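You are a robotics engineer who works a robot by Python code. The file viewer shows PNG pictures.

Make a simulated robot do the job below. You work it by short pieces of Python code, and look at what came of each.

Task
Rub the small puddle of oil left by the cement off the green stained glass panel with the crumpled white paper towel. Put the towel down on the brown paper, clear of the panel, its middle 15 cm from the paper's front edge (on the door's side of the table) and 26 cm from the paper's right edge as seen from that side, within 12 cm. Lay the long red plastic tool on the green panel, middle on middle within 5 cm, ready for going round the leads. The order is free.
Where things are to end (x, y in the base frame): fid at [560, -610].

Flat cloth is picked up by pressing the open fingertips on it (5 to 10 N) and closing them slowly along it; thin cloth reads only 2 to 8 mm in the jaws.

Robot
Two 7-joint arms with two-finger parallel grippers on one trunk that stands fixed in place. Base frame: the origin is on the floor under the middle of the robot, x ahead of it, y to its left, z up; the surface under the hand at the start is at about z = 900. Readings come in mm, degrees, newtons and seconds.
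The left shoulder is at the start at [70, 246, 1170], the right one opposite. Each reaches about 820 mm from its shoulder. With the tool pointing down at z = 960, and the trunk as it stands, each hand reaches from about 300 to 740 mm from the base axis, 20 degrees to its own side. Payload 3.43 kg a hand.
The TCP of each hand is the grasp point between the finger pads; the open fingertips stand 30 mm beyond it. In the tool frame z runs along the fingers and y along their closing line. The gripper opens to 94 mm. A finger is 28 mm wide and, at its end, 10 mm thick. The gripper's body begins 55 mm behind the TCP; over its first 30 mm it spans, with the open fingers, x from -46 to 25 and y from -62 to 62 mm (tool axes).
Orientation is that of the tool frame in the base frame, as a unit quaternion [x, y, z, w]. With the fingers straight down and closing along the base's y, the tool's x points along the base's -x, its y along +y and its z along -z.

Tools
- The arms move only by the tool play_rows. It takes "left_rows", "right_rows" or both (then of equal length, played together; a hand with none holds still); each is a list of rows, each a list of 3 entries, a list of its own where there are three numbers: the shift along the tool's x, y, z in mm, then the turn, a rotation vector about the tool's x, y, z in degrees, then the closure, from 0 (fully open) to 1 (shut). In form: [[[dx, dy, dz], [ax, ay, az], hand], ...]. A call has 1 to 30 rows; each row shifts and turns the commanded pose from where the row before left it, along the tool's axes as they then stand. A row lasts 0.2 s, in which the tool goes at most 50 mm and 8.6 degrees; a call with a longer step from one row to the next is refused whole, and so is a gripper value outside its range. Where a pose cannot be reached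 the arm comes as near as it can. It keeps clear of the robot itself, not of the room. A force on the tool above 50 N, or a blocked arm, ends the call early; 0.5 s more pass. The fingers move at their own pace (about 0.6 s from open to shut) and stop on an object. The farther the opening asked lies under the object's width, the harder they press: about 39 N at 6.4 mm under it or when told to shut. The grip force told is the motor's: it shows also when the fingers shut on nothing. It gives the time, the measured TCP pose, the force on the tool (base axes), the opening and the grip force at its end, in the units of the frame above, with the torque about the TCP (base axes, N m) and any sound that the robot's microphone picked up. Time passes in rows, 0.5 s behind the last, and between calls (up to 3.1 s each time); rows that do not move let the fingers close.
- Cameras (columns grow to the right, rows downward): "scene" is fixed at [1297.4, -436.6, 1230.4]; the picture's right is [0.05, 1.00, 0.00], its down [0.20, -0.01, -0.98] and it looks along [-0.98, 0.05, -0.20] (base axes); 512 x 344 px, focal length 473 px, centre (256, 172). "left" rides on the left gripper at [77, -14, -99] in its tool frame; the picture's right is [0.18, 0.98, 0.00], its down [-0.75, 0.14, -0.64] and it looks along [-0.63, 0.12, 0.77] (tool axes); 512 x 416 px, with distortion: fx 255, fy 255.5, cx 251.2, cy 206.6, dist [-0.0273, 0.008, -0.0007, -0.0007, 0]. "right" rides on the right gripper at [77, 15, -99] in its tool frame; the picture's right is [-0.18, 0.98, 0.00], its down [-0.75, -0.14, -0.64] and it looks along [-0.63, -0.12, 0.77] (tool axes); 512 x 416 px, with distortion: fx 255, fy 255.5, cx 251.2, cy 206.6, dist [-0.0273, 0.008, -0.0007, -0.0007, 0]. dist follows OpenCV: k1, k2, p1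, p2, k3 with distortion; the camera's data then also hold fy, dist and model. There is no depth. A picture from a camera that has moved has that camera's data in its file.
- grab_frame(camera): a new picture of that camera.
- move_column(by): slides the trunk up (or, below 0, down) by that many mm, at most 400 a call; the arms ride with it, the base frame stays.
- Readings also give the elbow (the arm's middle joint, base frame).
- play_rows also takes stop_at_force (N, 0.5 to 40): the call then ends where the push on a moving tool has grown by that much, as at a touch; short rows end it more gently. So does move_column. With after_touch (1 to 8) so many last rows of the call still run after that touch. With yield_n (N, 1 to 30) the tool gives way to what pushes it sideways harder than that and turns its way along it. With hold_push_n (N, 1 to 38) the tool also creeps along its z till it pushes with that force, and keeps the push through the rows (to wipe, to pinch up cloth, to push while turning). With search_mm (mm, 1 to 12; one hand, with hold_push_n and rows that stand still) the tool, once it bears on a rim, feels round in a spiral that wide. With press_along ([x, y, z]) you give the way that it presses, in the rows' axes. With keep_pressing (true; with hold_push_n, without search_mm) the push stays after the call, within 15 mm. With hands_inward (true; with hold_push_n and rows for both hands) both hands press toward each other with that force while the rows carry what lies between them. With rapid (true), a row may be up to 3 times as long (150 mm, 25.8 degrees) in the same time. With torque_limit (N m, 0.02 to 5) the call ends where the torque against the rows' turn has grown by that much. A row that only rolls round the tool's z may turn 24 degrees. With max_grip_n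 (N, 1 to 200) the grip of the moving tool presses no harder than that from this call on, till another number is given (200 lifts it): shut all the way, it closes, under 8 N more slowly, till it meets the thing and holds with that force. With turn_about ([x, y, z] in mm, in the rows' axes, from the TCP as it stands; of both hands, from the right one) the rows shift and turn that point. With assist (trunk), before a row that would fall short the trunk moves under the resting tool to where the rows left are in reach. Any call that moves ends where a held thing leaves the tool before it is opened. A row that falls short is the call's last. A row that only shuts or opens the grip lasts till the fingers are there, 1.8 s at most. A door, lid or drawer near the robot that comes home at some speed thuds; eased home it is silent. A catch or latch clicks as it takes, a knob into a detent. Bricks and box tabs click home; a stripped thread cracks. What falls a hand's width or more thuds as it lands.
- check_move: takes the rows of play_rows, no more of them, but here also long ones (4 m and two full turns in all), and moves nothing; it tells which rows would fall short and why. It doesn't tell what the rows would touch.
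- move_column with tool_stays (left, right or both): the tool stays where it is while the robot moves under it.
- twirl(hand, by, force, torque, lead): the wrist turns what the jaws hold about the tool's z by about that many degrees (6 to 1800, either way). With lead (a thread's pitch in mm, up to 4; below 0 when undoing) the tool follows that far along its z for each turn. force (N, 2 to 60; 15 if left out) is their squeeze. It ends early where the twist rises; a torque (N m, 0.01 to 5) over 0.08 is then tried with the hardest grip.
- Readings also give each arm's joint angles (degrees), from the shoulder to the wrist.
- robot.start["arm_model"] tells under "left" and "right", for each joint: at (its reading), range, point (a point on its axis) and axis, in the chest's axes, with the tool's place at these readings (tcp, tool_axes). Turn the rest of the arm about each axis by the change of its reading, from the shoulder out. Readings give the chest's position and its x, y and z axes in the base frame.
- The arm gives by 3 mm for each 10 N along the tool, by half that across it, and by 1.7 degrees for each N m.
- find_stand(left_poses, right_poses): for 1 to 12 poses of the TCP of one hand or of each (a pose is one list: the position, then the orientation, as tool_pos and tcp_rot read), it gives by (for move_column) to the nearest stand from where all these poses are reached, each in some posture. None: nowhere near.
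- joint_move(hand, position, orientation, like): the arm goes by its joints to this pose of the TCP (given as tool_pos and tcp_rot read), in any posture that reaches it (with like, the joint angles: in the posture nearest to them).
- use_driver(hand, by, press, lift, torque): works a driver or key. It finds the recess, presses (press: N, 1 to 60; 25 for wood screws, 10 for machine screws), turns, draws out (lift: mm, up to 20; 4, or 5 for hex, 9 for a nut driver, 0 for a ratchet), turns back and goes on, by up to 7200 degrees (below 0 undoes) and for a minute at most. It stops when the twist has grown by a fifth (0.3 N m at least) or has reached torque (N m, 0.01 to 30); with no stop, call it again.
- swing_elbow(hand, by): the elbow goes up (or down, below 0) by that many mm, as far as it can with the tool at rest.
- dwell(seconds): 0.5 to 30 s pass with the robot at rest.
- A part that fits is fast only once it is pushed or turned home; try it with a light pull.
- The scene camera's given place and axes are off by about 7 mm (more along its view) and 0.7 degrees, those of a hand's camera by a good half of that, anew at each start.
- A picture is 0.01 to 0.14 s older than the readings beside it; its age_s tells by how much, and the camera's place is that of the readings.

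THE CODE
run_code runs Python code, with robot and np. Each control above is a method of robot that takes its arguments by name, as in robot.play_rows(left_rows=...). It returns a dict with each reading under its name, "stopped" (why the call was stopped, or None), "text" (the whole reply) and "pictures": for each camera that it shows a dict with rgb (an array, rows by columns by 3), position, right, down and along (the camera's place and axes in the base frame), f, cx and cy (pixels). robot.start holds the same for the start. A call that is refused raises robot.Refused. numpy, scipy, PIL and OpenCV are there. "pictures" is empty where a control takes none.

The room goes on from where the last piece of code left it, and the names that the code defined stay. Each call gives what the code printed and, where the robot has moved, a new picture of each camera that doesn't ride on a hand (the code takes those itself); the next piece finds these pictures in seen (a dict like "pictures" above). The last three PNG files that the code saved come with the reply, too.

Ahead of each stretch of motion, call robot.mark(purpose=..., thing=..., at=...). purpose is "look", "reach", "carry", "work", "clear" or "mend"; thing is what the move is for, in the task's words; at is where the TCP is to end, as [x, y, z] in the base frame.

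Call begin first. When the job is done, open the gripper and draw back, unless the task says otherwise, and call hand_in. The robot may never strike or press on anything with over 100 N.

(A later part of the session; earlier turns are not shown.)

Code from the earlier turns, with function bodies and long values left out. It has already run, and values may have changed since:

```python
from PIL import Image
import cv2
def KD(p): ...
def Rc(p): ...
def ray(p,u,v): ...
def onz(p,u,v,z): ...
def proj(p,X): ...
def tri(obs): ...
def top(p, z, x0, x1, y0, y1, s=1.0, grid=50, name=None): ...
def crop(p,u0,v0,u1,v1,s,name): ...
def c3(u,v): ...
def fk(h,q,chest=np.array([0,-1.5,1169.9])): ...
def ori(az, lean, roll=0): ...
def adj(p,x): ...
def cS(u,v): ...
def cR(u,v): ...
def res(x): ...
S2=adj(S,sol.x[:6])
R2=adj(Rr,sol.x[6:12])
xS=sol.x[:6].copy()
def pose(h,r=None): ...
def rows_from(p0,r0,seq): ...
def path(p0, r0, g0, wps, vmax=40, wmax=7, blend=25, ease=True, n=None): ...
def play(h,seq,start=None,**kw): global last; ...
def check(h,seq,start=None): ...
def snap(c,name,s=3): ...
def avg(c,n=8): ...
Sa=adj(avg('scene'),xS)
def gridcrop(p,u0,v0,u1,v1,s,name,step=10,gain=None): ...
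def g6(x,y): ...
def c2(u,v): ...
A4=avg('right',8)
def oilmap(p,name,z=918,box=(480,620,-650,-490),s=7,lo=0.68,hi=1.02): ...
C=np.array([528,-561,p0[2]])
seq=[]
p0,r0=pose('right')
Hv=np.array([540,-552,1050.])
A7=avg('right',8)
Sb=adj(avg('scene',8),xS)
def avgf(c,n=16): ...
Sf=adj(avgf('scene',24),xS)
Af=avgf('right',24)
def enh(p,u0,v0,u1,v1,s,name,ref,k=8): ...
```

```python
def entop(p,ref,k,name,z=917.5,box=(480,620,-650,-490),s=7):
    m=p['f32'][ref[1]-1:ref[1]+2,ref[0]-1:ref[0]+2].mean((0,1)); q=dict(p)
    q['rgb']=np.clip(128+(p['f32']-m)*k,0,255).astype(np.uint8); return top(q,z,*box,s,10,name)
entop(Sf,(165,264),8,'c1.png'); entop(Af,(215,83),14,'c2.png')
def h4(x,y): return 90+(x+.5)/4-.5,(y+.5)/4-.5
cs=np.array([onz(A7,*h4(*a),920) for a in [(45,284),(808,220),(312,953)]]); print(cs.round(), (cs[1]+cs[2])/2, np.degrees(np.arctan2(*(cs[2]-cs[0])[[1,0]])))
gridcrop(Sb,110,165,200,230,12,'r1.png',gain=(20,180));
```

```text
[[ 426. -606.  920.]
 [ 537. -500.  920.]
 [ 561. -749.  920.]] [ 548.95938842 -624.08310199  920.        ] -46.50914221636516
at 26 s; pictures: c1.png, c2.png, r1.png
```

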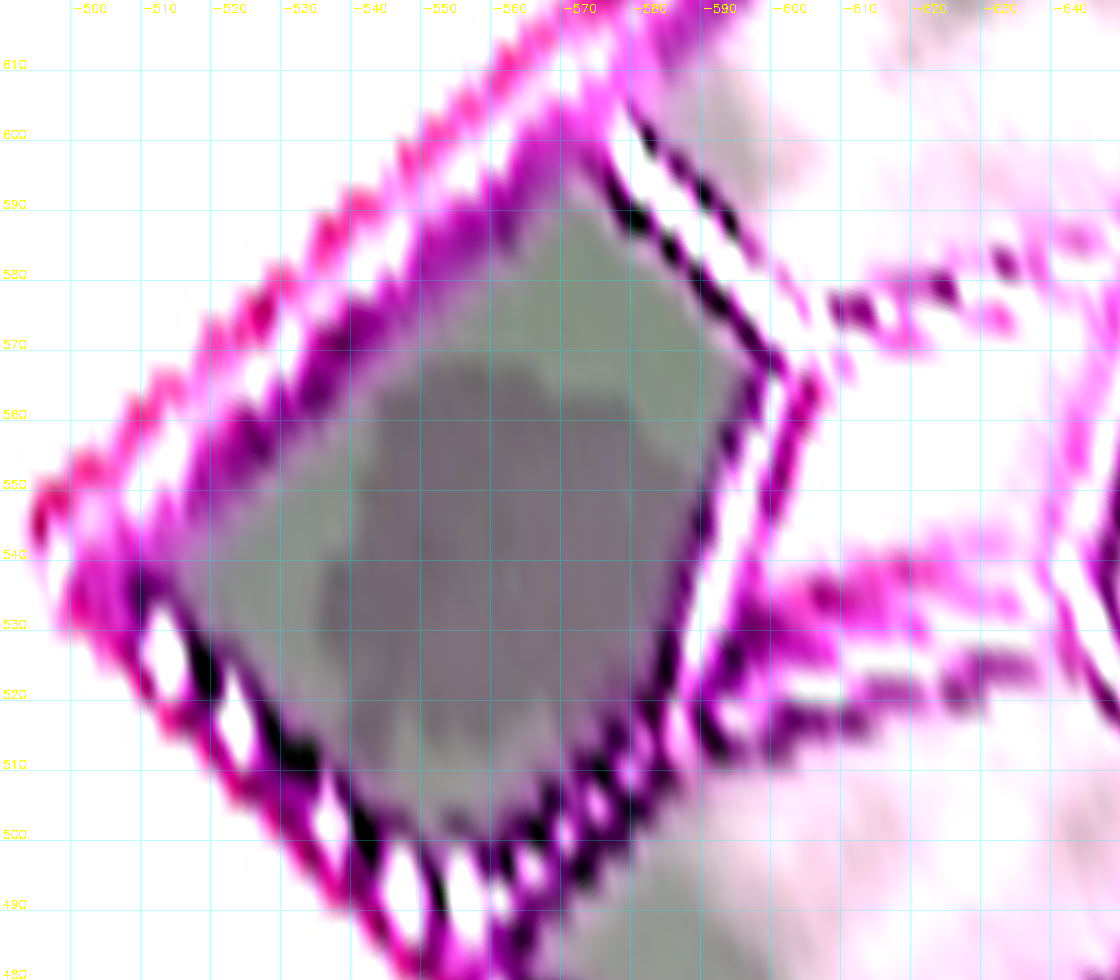

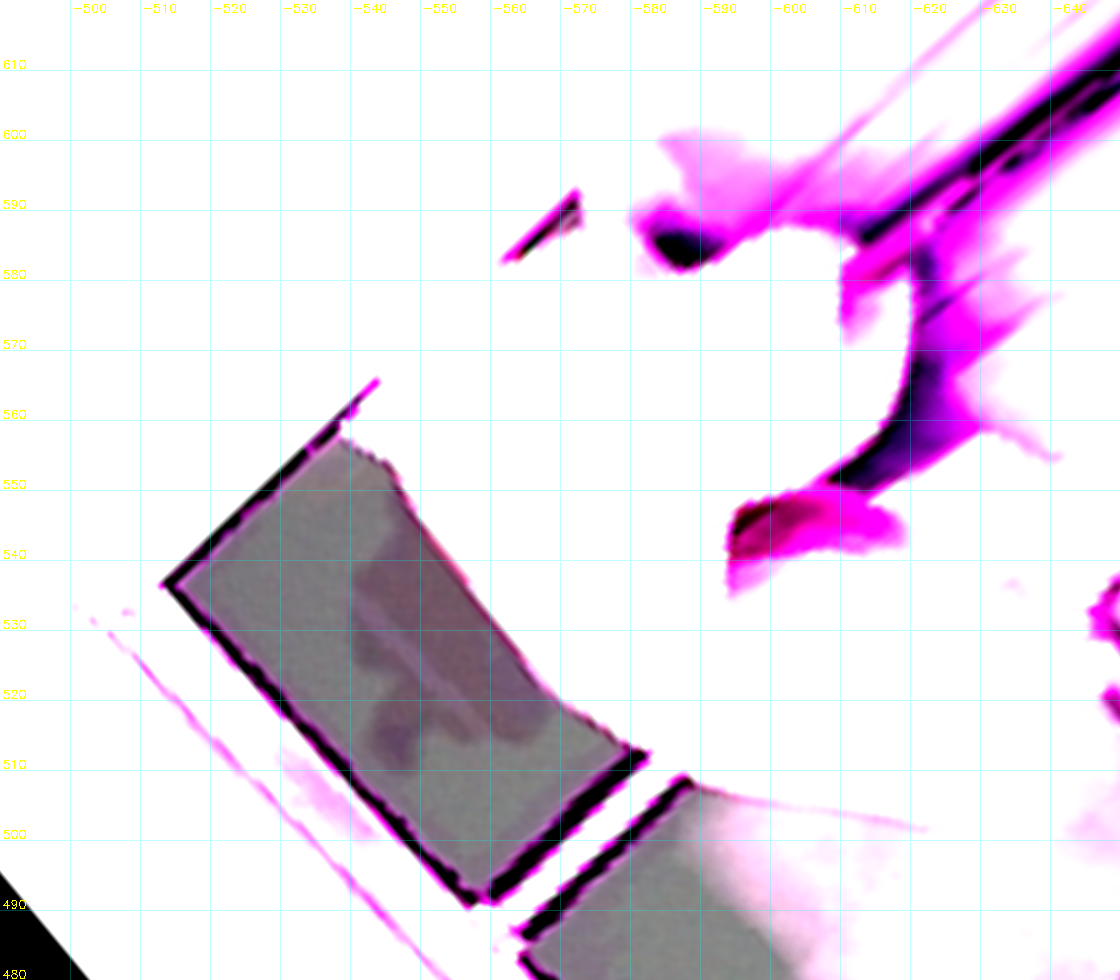

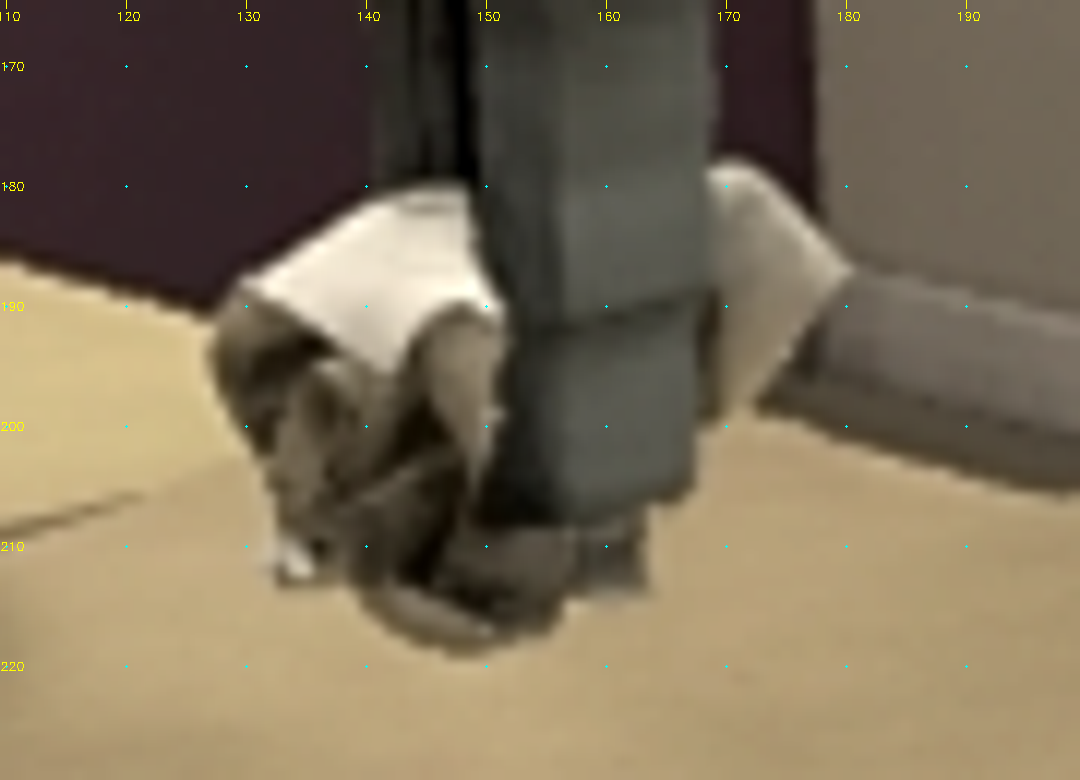

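```python
p0,r0=pose('right')
ow=ori(-40,2)
H=np.array([514,-556,968.])
robot.mark(purpose="work",thing="puddle of oil on the green stained glass panel",at=[528,-561,951])
seq=path(p0,r0,1,[(H,ow,1)],vmax=28)
seq2=[(H+[dx,-dx*0.27,-dz],ow,1) for dx,dz in ((2,4),(4,8),(6,11),(8,13.5),(9,15.5),(10,17),(10,18.5),(10,20))]
r=play('right',seq)
if not r['stopped']:
    r=play('right',seq2,start=(H,ow),stop_at_force=2.5)
p0,r0=pose('right')
if p0[2]<955:
    C=np.array([529,-561,p0[2]]); seq=[]
    for i in range(1,31):
        rad=min(17,5*i); a=np.radians(170-34*i)
        c=C if i>=3 else p0+(C-p0)*i/3
        seq.append((c+rad*np.array([np.cos(a),np.sin(a),0]),r0,1))
    r=play('right',seq,hold_push_n=3)
A8=snap('right','r1.png',2)
Sb=adj(avg('scene',4),xS); gridcrop(Sb,20,180,240,320,6,'c1.png',step=20);
```

```text
{'stopped': None, 't': 27.6, 'right_tool_pos': [513.2, -556.9, 967.8], 'right_tcp_rot': [0.343, 0.939, -0.004, 0.015], 'right_ft_force': [-0.9, 0.4, 0.1], 'right_wrist_torque': [0.03, -0.02, 0.0], 'right_opening': 6.3, 'right_finger_force': 39.0, 'right_joint angles': [125.4, 13.2, -39.5, 73.6, 47.9, -66.4, 7.3], 'right_elbow': [307.5, -332.2, 1312.4], "right joints allow a turn about the tool's z of": [170.0, -230.0], 'chest position': [-0.3, -0.5, 1169.1]}
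["right joints allow a turn about the tool's z of: [170.0, -230.0]"]
{'stopped': "stopped in row 8 (right hand): the force on the tool changed by as much as was asked; the commanded pose now lies on the row's line, as far along as the tool got", 't': 29.9, 'right_tool_pos': [524.9, -558.9, 950.6], 'right_tcp_rot': [0.343, 0.939, -0.004, 0.015], 'right_ft_force': [-0.2, 0.4, 2.2], 'right_wrist_torque': [-0.01, -0.01, 0.03], 'right_opening': 6.3, 'right_finger_force': 39.0, 'right_joint angles': [121.8, 14.9, -38.1, 69.5, 47.9, -66.3, 8.4], 'right_elbow': [313.8, -337.0, 1294.6], "right joints allow a turn about the tool's z of": [170.0, -230.0], 'chest position': [-0.7, -0.3, 1169.1]}
["right joints allow a turn about the tool's z of: [170.0, -230.0]", "stopped in row 8 (right hand): the force on the tool changed by as much as was asked; the commanded pose now lies on the row's line, as far along as the tool got"]
{'stopped': None, 't': 36.5, 'right_tool_pos': [520.9, -574.5, 949.9], 'right_tcp_rot': [0.343, 0.939, -0.004, 0.016], 'right_ft_force': [0.5, 0.0, 3.5], 'right_wrist_torque': [-0.02, -0.02, 0.0], 'right_opening': 6.3, 'right_finger_force': 38.8, 'right_joint angles': [122.5, 18.3, -36.5, 67.9, 44.1, -66.0, 8.8], 'right_elbow': [312.4, -353.8, 1296.4], "right joints allow a turn about the tool's z of": [170.0, -220.0], 'chest position': [-0.7, 0.2, 1169.1]}
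["right joints allow a turn about the tool's z of: [170.0, -220.0]"]
at 37 s; pictures: scene, r1.png, c1.png
```

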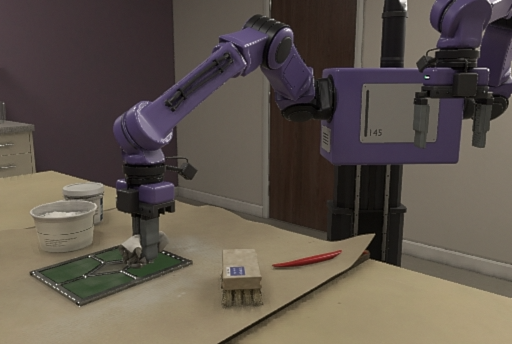

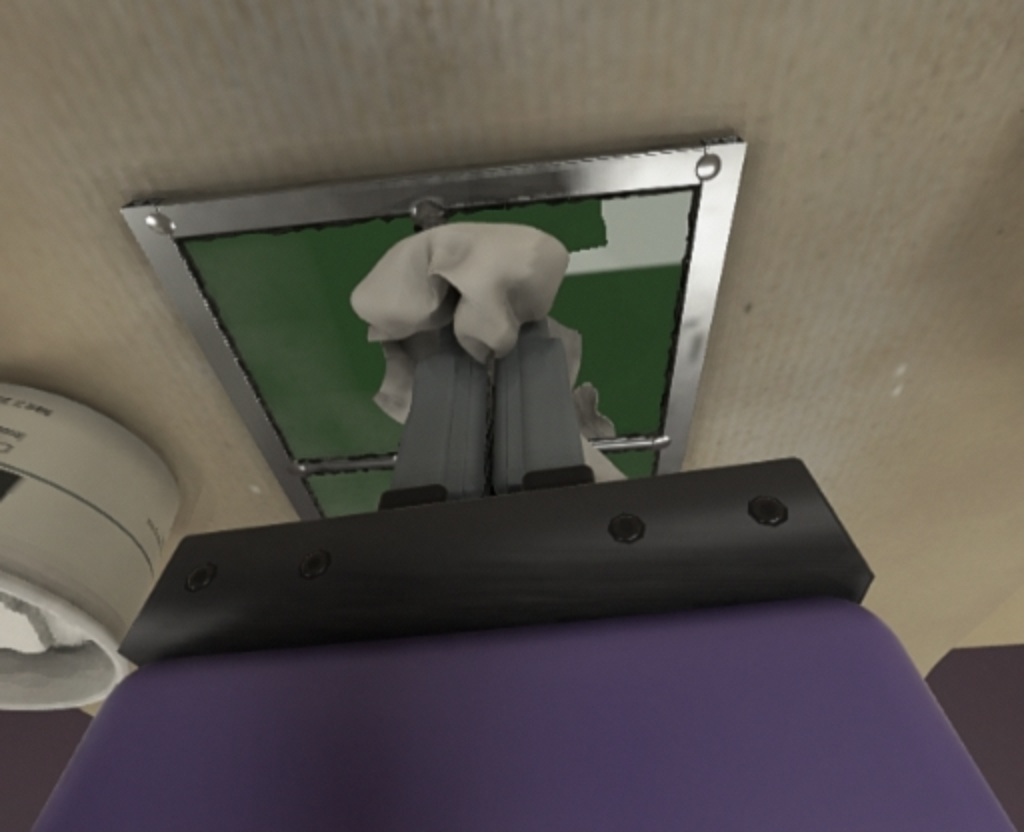

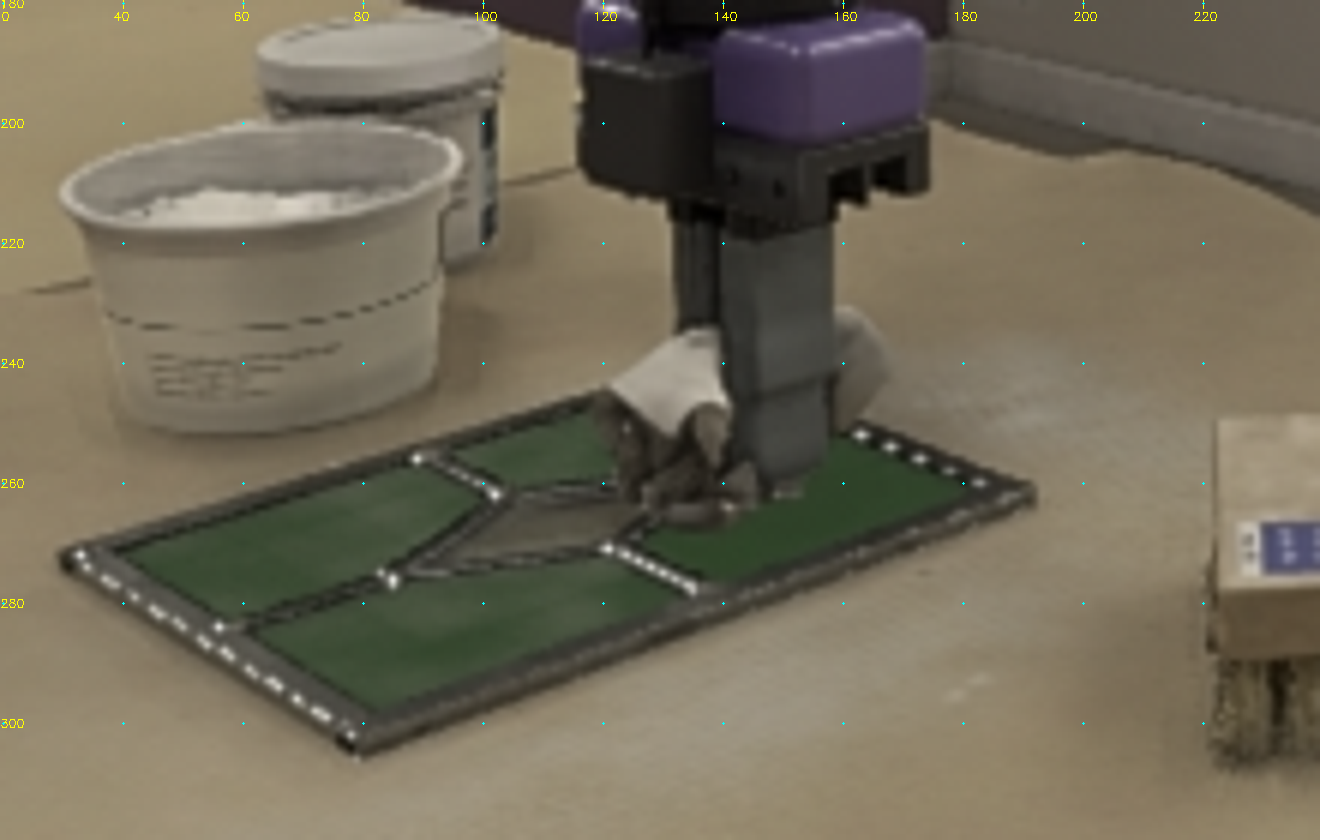

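```python
Sf2=adj(avgf('scene',24),xS); Af2=avgf('right',24)
entop(Sf2,(168,263),8,'c1.png'); entop(Af2,(322,190),14,'c2.png');
```

```text
at 37 s; pictures: c1.png, c2.png
```

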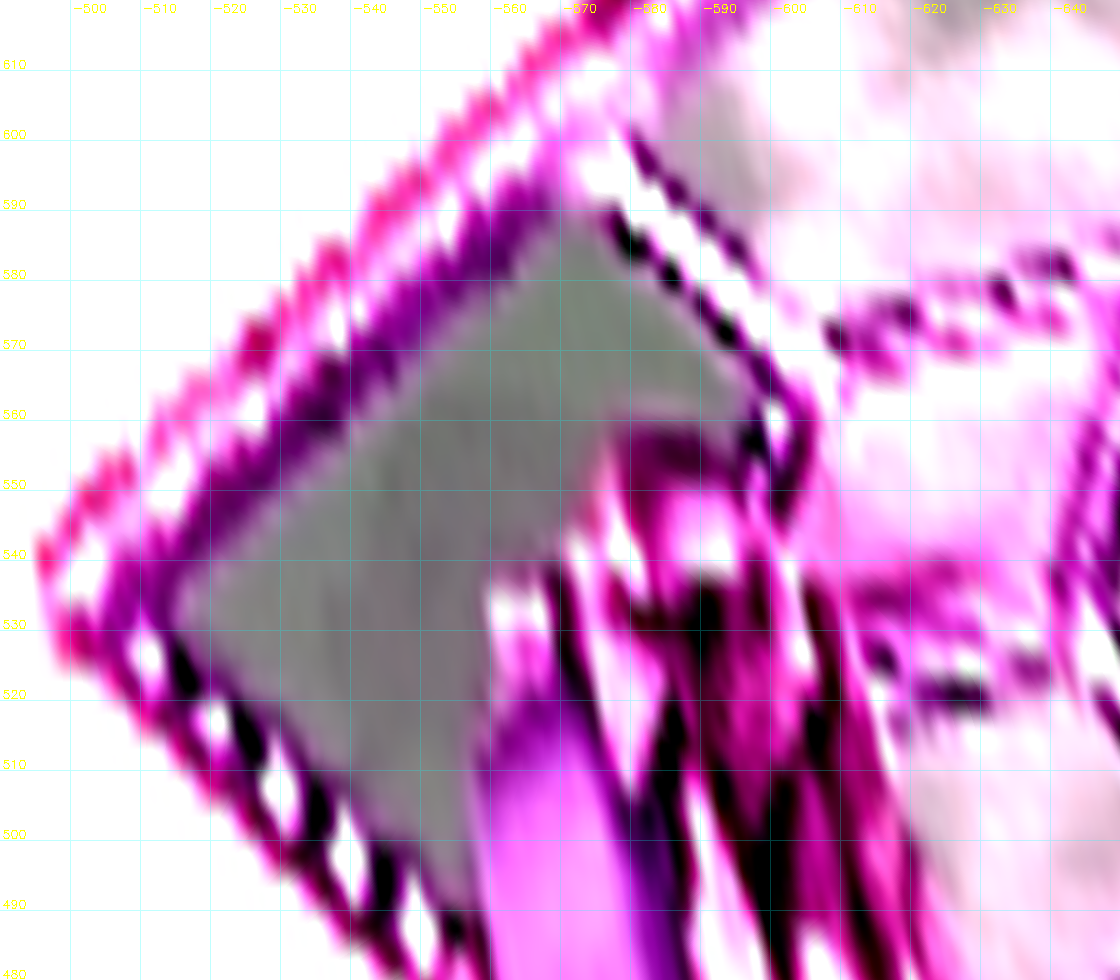

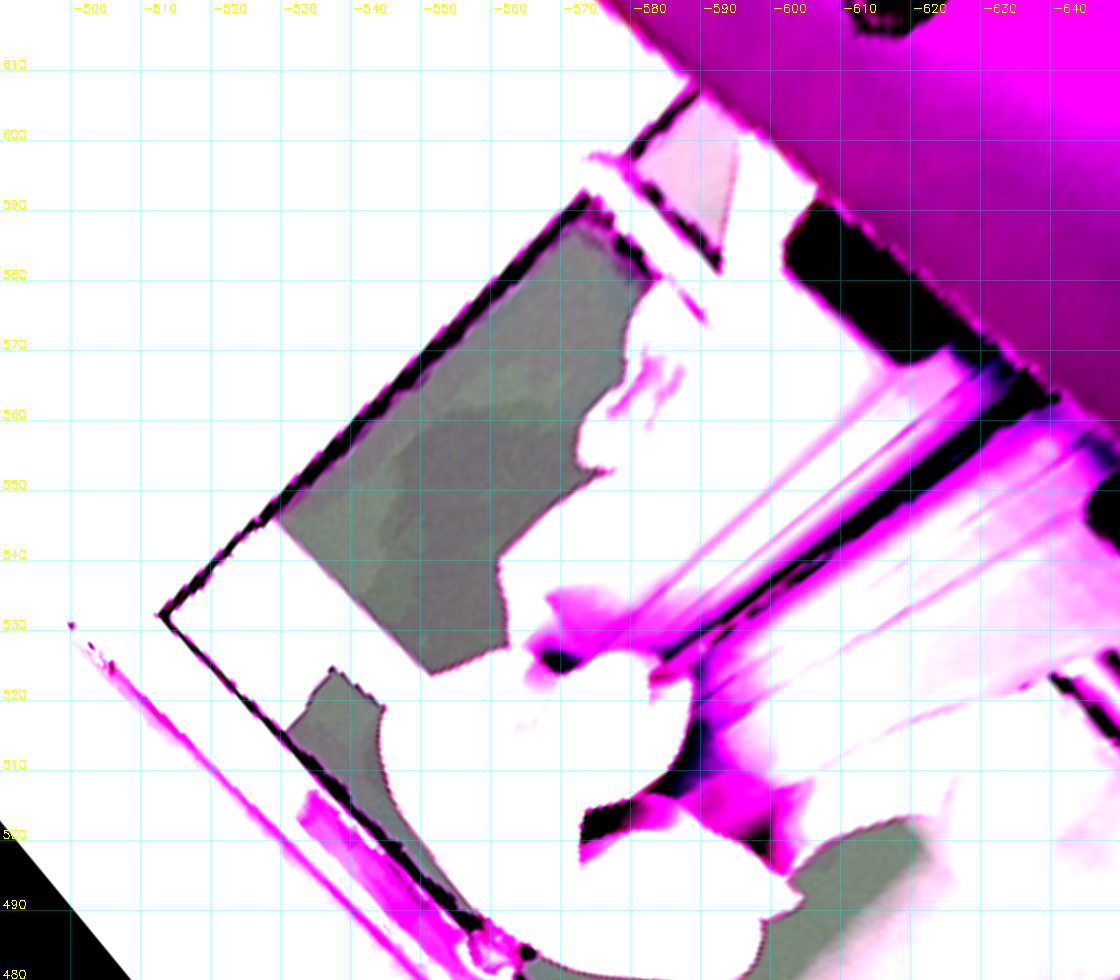

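```python
def samp(p,x,y,z=917.5):
    a=p['f32'] if 'f32' in p else p['rgb'].astype(np.float32)
    pts=[(x+dx,y+dy,z) for dx in(-2,0,2) for dy in (-2,0,2)]
    uv=proj(p,pts).astype(np.float32)
    return cv2.remap(a,uv[:,0][None],uv[:,1][None],cv2.INTER_LINEAR)[0].mean(0).round(1)
print('orig hand',[samp(A4,*q) for q in [(540,-551),(530,-552),(540,-570),(540,-540),(560,-583)]])
print('orig scene',[samp(Sa,*q) for q in [(545,-545),(540,-560),(545,-522),(570,-565)]])
print('1st scene',[samp(Sf,*q) for q in [(550,-552),(535,-550),(540,-530),(575,-570)]])
print('2nd scene',[samp(Sf2,*q) for q in [(550,-552),(535,-550),(540,-530),(575,-570)]])
print('1st hand',[samp(Af,*q) for q in [(535,-549),(540,-530)]])
print('2nd hand',[samp(Af2,*q) for q in [(550,-555),(538,-552),(548,-540),(566,-563)]])
```

```text
orig hand [array([51.9, 63.3, 42. ], dtype=float32), array([49. , 61.3, 40. ], dtype=float32), array([57.4, 67.5, 46. ], dtype=float32), array([45.8, 65. , 40.4], dtype=float32), array([49.4, 67.5, 43.7], dtype=float32)]
orig scene [array([62.7, 69.4, 49.2], dtype=float32), array([63.4, 70.4, 49.7], dtype=float32), array([61.5, 75.6, 53.3], dtype=float32), array([58.4, 74.2, 50.6], dtype=float32)]
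1st scene [array([45.1, 62.1, 38.5], dtype=float32), array([45.1, 62. , 38.3], dtype=float32), array([47.9, 66.9, 41.5], dtype=float32), array([47.2, 67.1, 40.4], dtype=float32)]
2nd scene [array([46.2, 64.8, 39.7], dtype=float32), array([46.3, 64.3, 39.7], dtype=float32), array([48.3, 66.7, 42. ], dtype=float32), array([47.1, 67. , 40.5], dtype=float32)]
1st hand [array([37.9, 58.9, 32.5], dtype=float32), array([38.6, 61.5, 34.3], dtype=float32)]
2nd hand [array([38.9, 61.3, 34.4], dtype=float32), array([38.9, 61.3, 34.4], dtype=float32), array([39.7, 62.8, 35.2], dtype=float32), array([40. , 63.2, 35.6], dtype=float32)]
at 37 s; pictures: none, as the robot has not moved
```

```python
F=np.array([onz(R2,*c3(*a),914)[:2] for a in [(868,0),(1000,122),(1150,258),(1230,335)]])
E=np.array([onz(R2,*c3(*a),914)[:2] for a in [(103,0),(84,105),(68,330),(50,440),(38,635)]])
print(F.round(),E.round())
def line(Pn):
    c=Pn.mean(0); d=np.linalg.svd(Pn-c)[2][0]; n=np.array([-d[1],d[0]])
    if n@(np.array([500,-600])-c)<0:n=-n
    return n,n@c
nf,cf=line(F); ne,ce=line(E); print(nf,cf,ne,ce)
TT=np.linalg.solve(np.array([nf,ne]),[cf+150,ce+260]); print('target',TT,'corner',np.linalg.solve(np.array([nf,ne]),[cf,ce]))
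for c in [(426,-606),(537,-500)]: print(nf@c-cf,ne@c-ce)
print('scene corner',onz(S2,*c3(480,595),914),onz(S2,*c3(440,598),914))
```

```text
[[ 279. -406.]
 [ 335. -349.]
 [ 411. -270.]
 [ 460. -220.]] [[  217.  -734.]
 [  249.  -770.]
 [  339.  -856.]
 [  395.  -918.]
 [  533. -1050.]]
[ 0.71647581 -0.69761193] 483.15162849767665 [0.70728566 0.70692786] -366.7114891403579
target [ 373.1837864  -524.32370229] corner [  85.73895328 -604.52197229]
244.81989955014598 239.61690060488198
250.40184967815395 393.05996172676834
scene corner [  93.23297001 -610.55692559  914.        ] [ 101.81625518 -643.37757874  914.        ]
at 37 s; pictures: none, as the robot has not moved
```

```python
p0,r0=pose('right')
C=np.array([527,-563,p0[2]]); a0=np.degrees(np.arctan2(*(p0-C)[[1,0]])); rad0=np.linalg.norm(p0-C)
seq=[]
for i in range(1,21):
    rad=min(17,rad0+2*i); a=np.radians(a0-34*i)
    seq.append((C+rad*np.array([np.cos(a),np.sin(a),0]),r0,1))
robot.mark(purpose="work",thing="puddle of oil on the green stained glass panel",at=list(map(float,seq[-1][0])))
r=play('right',seq,hold_push_n=3)
if not r['stopped']:
    p0,r0=pose('right'); od=ori(-40,0); D=np.array([356,-509,953.])
    seq=path(p0,r0,1,[(p0+[-8,2,48],od,1),(D+[15,-4,48],od,1),(D+[0,0,6],od,1)],vmax=32,blend=22)+[(D+[0,0,2],od,1),(D,od,1)]
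    robot.mark(purpose="carry",thing="crumpled white paper towel",at=list(map(float,D)))
    r=play('right',seq,stop_at_force=None) if False else play('right',seq)
Sf3=adj(avgf('scene',24),xS); entop(Sf3,(168,263),8,'c1.png')
gridcrop(Sf3,20,180,260,320,5,'c2.png',step=20); A9=snap('right','r1.png',2)
print([samp(Sf3,*q) for q in [(550,-552),(535,-550),(540,-570),(540,-530),(575,-570)]])
```

```text
{'stopped': None, 't': 42.0, 'right_tool_pos': [529.4, -578.9, 950.6], 'right_tcp_rot': [0.343, 0.939, -0.004, 0.016], 'right_ft_force': [1.0, 0.9, 2.3], 'right_wrist_torque': [0.01, -0.03, 0.02], 'right_opening': 6.3, 'right_finger_force': 38.8, 'right_joint angles': [121.1, 20.4, -34.6, 63.5, 42.2, -67.8, 11.5], 'right_elbow': [313.1, -362.9, 1285.1], "right joints allow a turn about the tool's z of": [170.0, -220.0], 'chest position': [-0.8, -0.1, 1169.1]}
["right joints allow a turn about the tool's z of: [170.0, -220.0]"]
{'stopped': None, 't': 44.8, 'right_tool_pos': [355.4, -512.5, 950.9], 'right_tcp_rot': [0.342, 0.94, 0.001, -0.002], 'right_ft_force': [-1.3, -0.5, -1.0], 'right_wrist_torque': [-0.02, -0.01, 0.01], 'right_opening': 6.3, 'right_finger_force': 38.7, 'right_joint angles': [147.3, 11.0, -42.7, 114.3, 35.3, -42.8, -10.6], 'right_elbow': [240.6, -321.7, 1394.1], "right joints allow a turn about the tool's z of": [200.0, -210.0], 'chest position': [0.2, -1.1, 1168.7]}
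["right joints allow a turn about the tool's z of: [200.0, -210.0]"]
[array([47. , 66.4, 40.3], dtype=float32), array([46.9, 66.5, 40.4], dtype=float32), array([47.6, 67. , 41.2], dtype=float32), array([49.7, 65.6, 43.3], dtype=float32), array([47.4, 66.8, 40.7], dtype=float32)]
at 46 s; pictures: scene, c1.png, c2.png, r1.png
```

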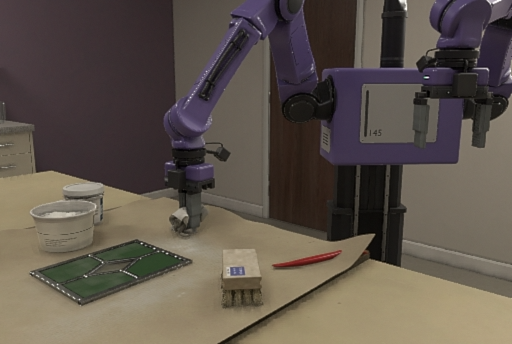

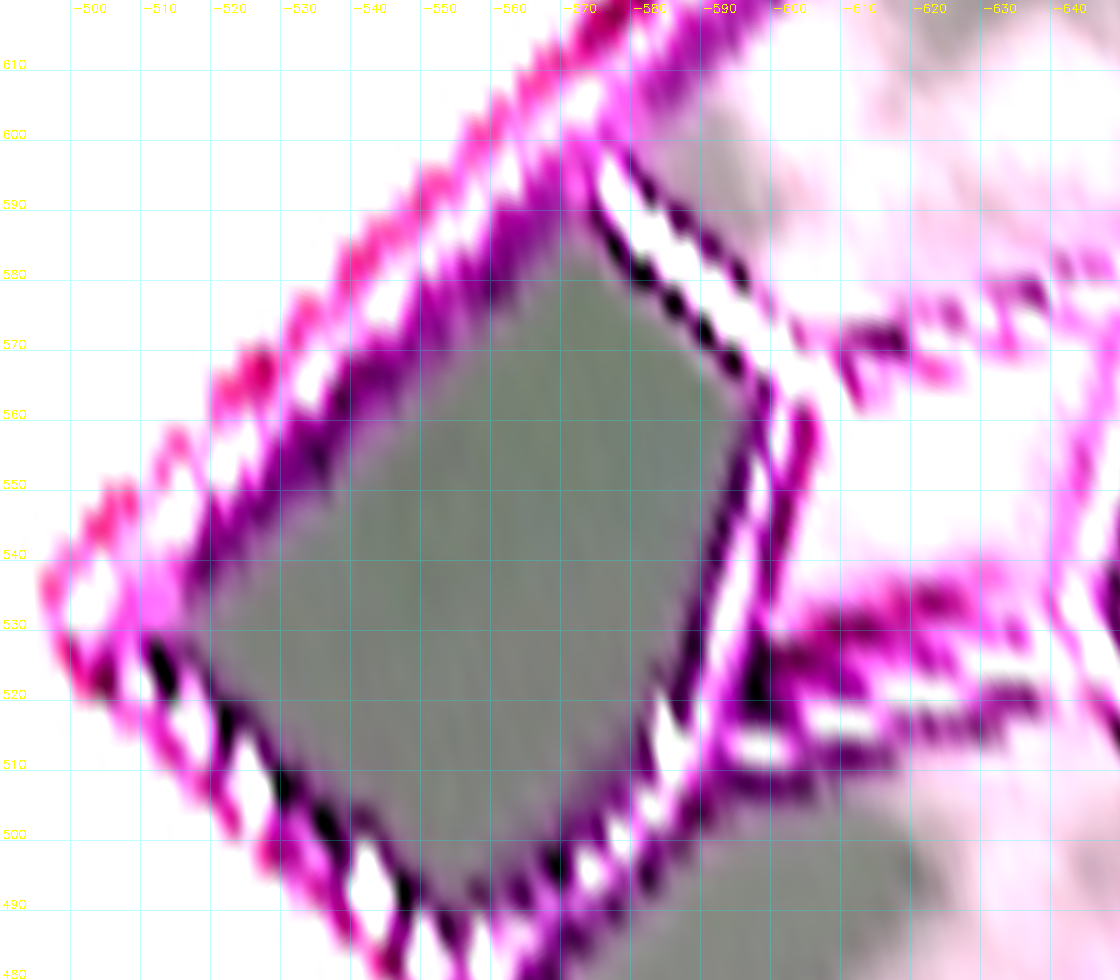

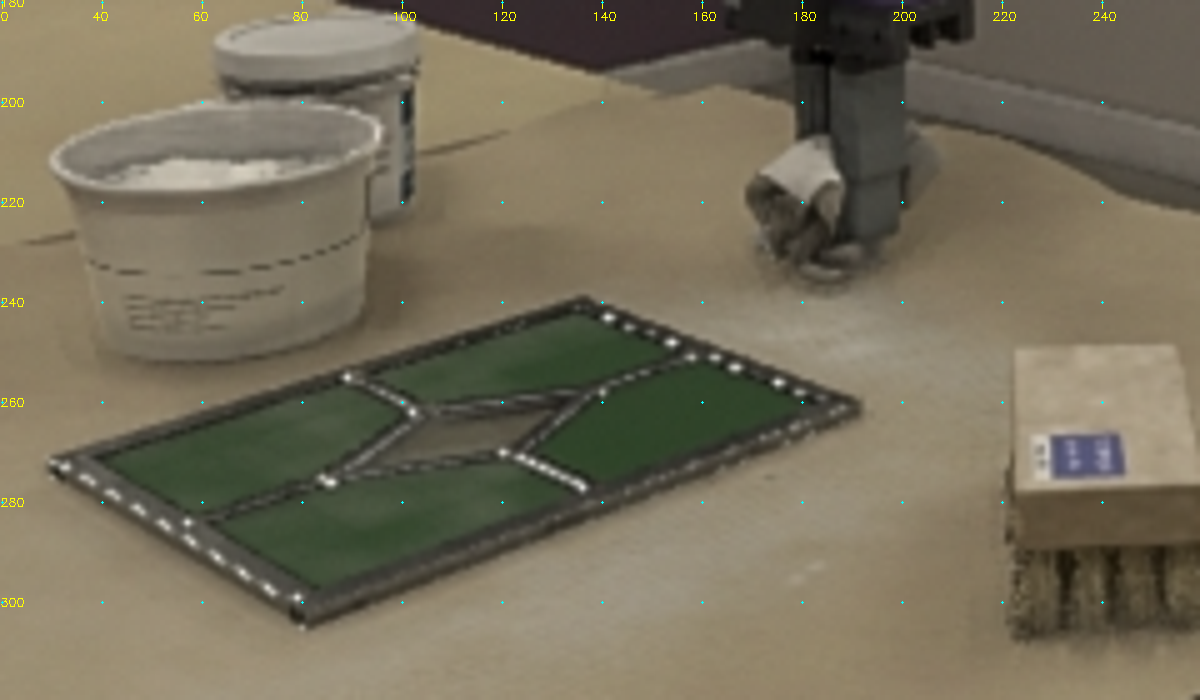

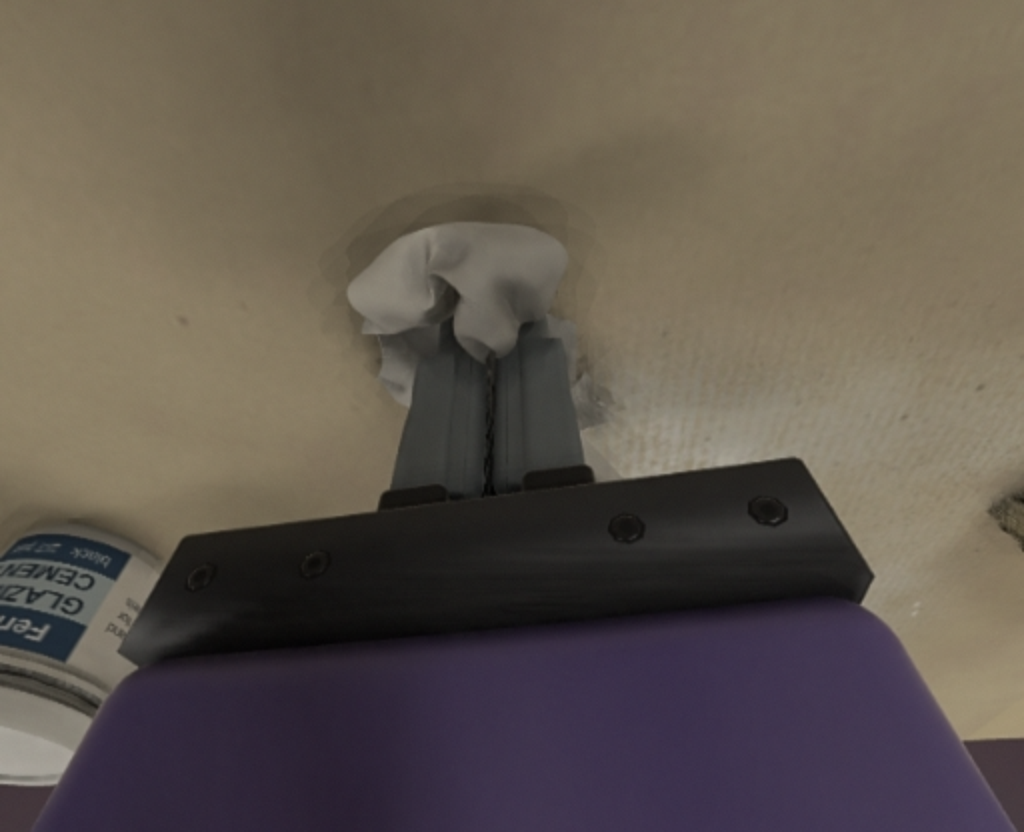

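```python
p0,r0=pose('right')
U=p0+[8,10,85]
seq=[(p0,r0,g) for g in (0.75,0.5,0.3,0.3)]+path(p0,r0,0.3,[(p0+[0,0,50],r0,0.3),(U,ori(-44,0),0.3)],vmax=25,blend=15)
robot.mark(purpose="clear",thing="crumpled white paper towel",at=list(map(float,U)))
r=play('right',seq)
Sb=adj(avg('scene',4),xS); gridcrop(Sb,100,150,300,290,6,'c2.png',step=20); A10=snap('right','r1.png',2)
top(A10,922,260,560,-680,-360,3,25,"topR.png");
```

```text
{'stopped': None, 't': 49.0, 'right_tool_pos': [361.5, -500.2, 1037.0], 'right_tcp_rot': [0.374, 0.927, -0.002, 0.002], 'right_ft_force': [-0.7, 0.7, 0.4], 'right_wrist_torque': [-0.01, 0.01, 0.0], 'right_opening': 65.5, 'right_finger_force': 0.2, 'right_joint angles': [154.7, 0.6, -46.3, 114.1, 38.7, -58.0, 0.3], 'right_elbow': [213.4, -272.7, 1420.3], "right joints allow a turn about the tool's z of": [180.0, -190.0], 'chest position': [0.1, -1.1, 1169.1]}
["right joints allow a turn about the tool's z of: [180.0, -190.0]"]
at 49 s; pictures: scene, c2.png, r1.png, topR.png
```

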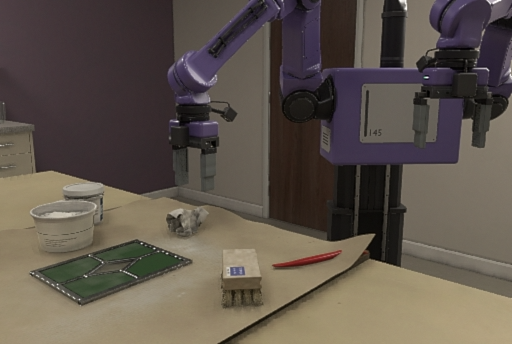

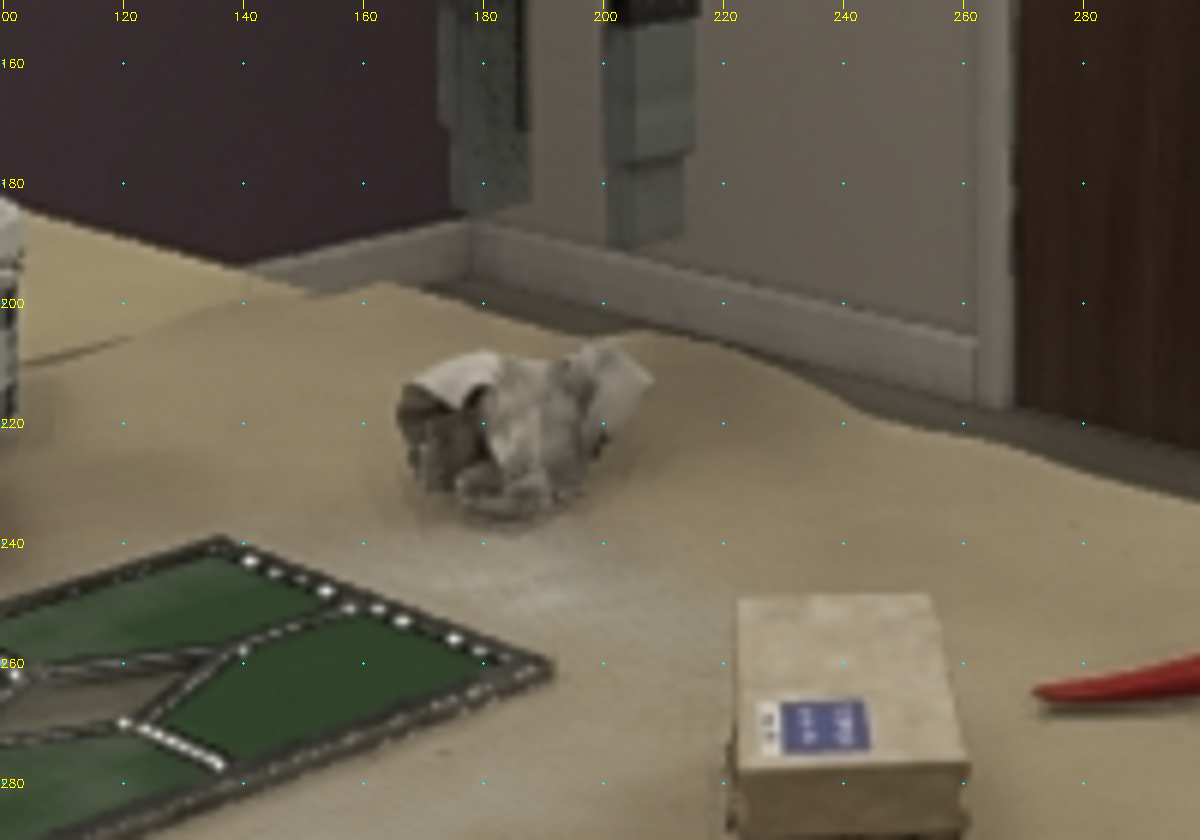

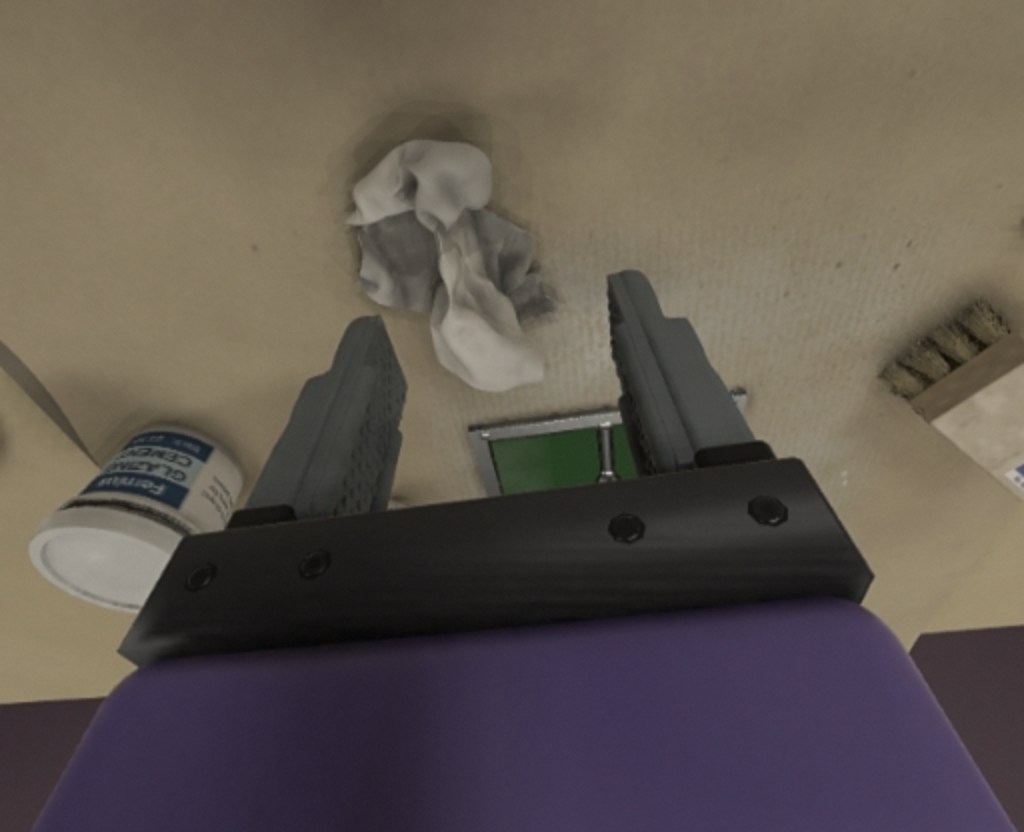

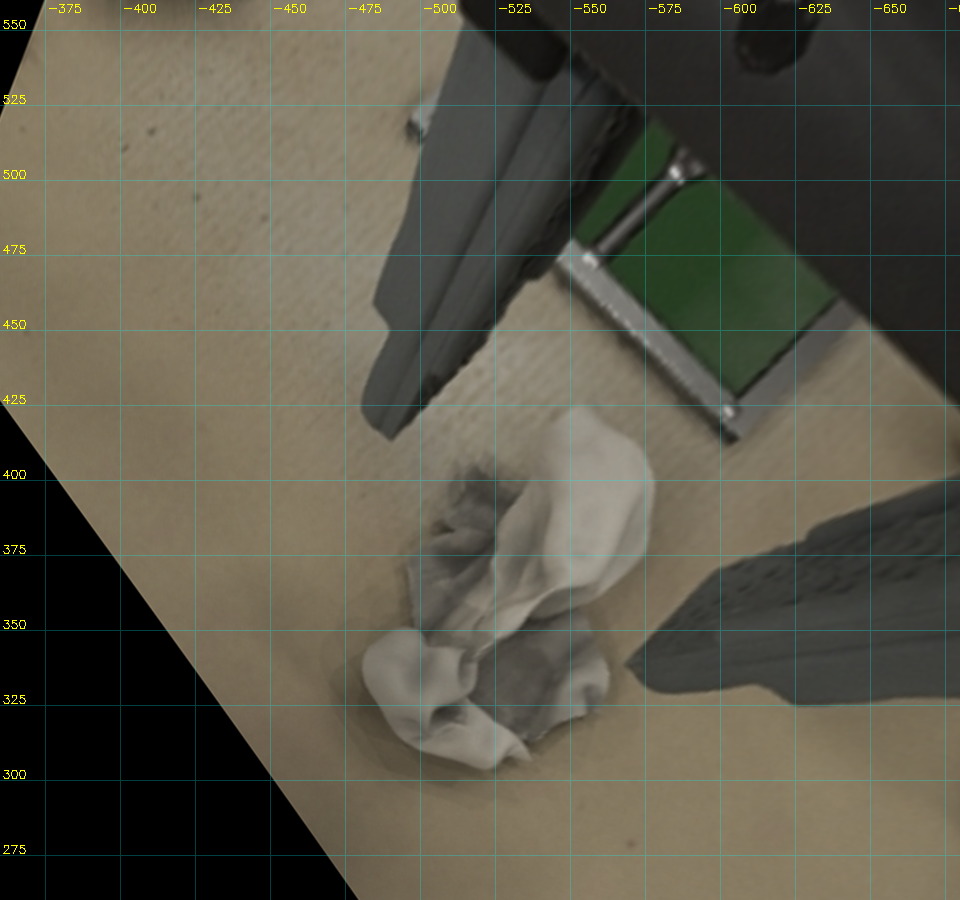

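```python
p0,r0=pose('right')
of=ori(-68,0); Hf=np.array([537,-297,1005.])
seq=path(p0,r0,0.3,[(np.array([520,-315,1030.]),of,0.45),(Hf,of,0.45)],vmax=40,blend=25)
check('right',seq+[(Hf-[0,0,58],of,0.45)])
robot.mark(purpose="reach",thing="long red plastic tool (fid)",at=[537,-297,947])
r=play('right',seq)
A11=avg('right',3); Image.fromarray(A11['rgb']).resize((1024,832),Image.BICUBIC).save('r1.png')
Sb=adj(avg('scene',4),xS); gridcrop(Sb,255,190,385,290,9,'c2.png',step=10)
top(A11,921,450,630,-400,-190,5,10,"topR.png");
```

```text
every row is in reach
{'stopped': None, 't': 51.3, 'right_tool_pos': [538.1, -296.0, 1005.6], 'right_tcp_rot': [0.558, 0.83, -0.003, -0.001], 'right_ft_force': [0.3, 1.1, 0.3], 'right_wrist_torque': [0.01, -0.03, 0.02], 'right_opening': 51.5, 'right_finger_force': 0.1, 'right_joint angles': [141.1, -11.2, -17.3, 93.5, 41.0, -62.4, 62.6], 'right_elbow': [272.5, -201.2, 1372.3], "right joints allow a turn about the tool's z of": [50.0, -300.0], 'chest position': [-0.2, -0.7, 1168.6]}
["right joints allow a turn about the tool's z of: [50.0, -300.0]"]
at 51 s; pictures: scene, r1.png, c2.png, topR.png
```

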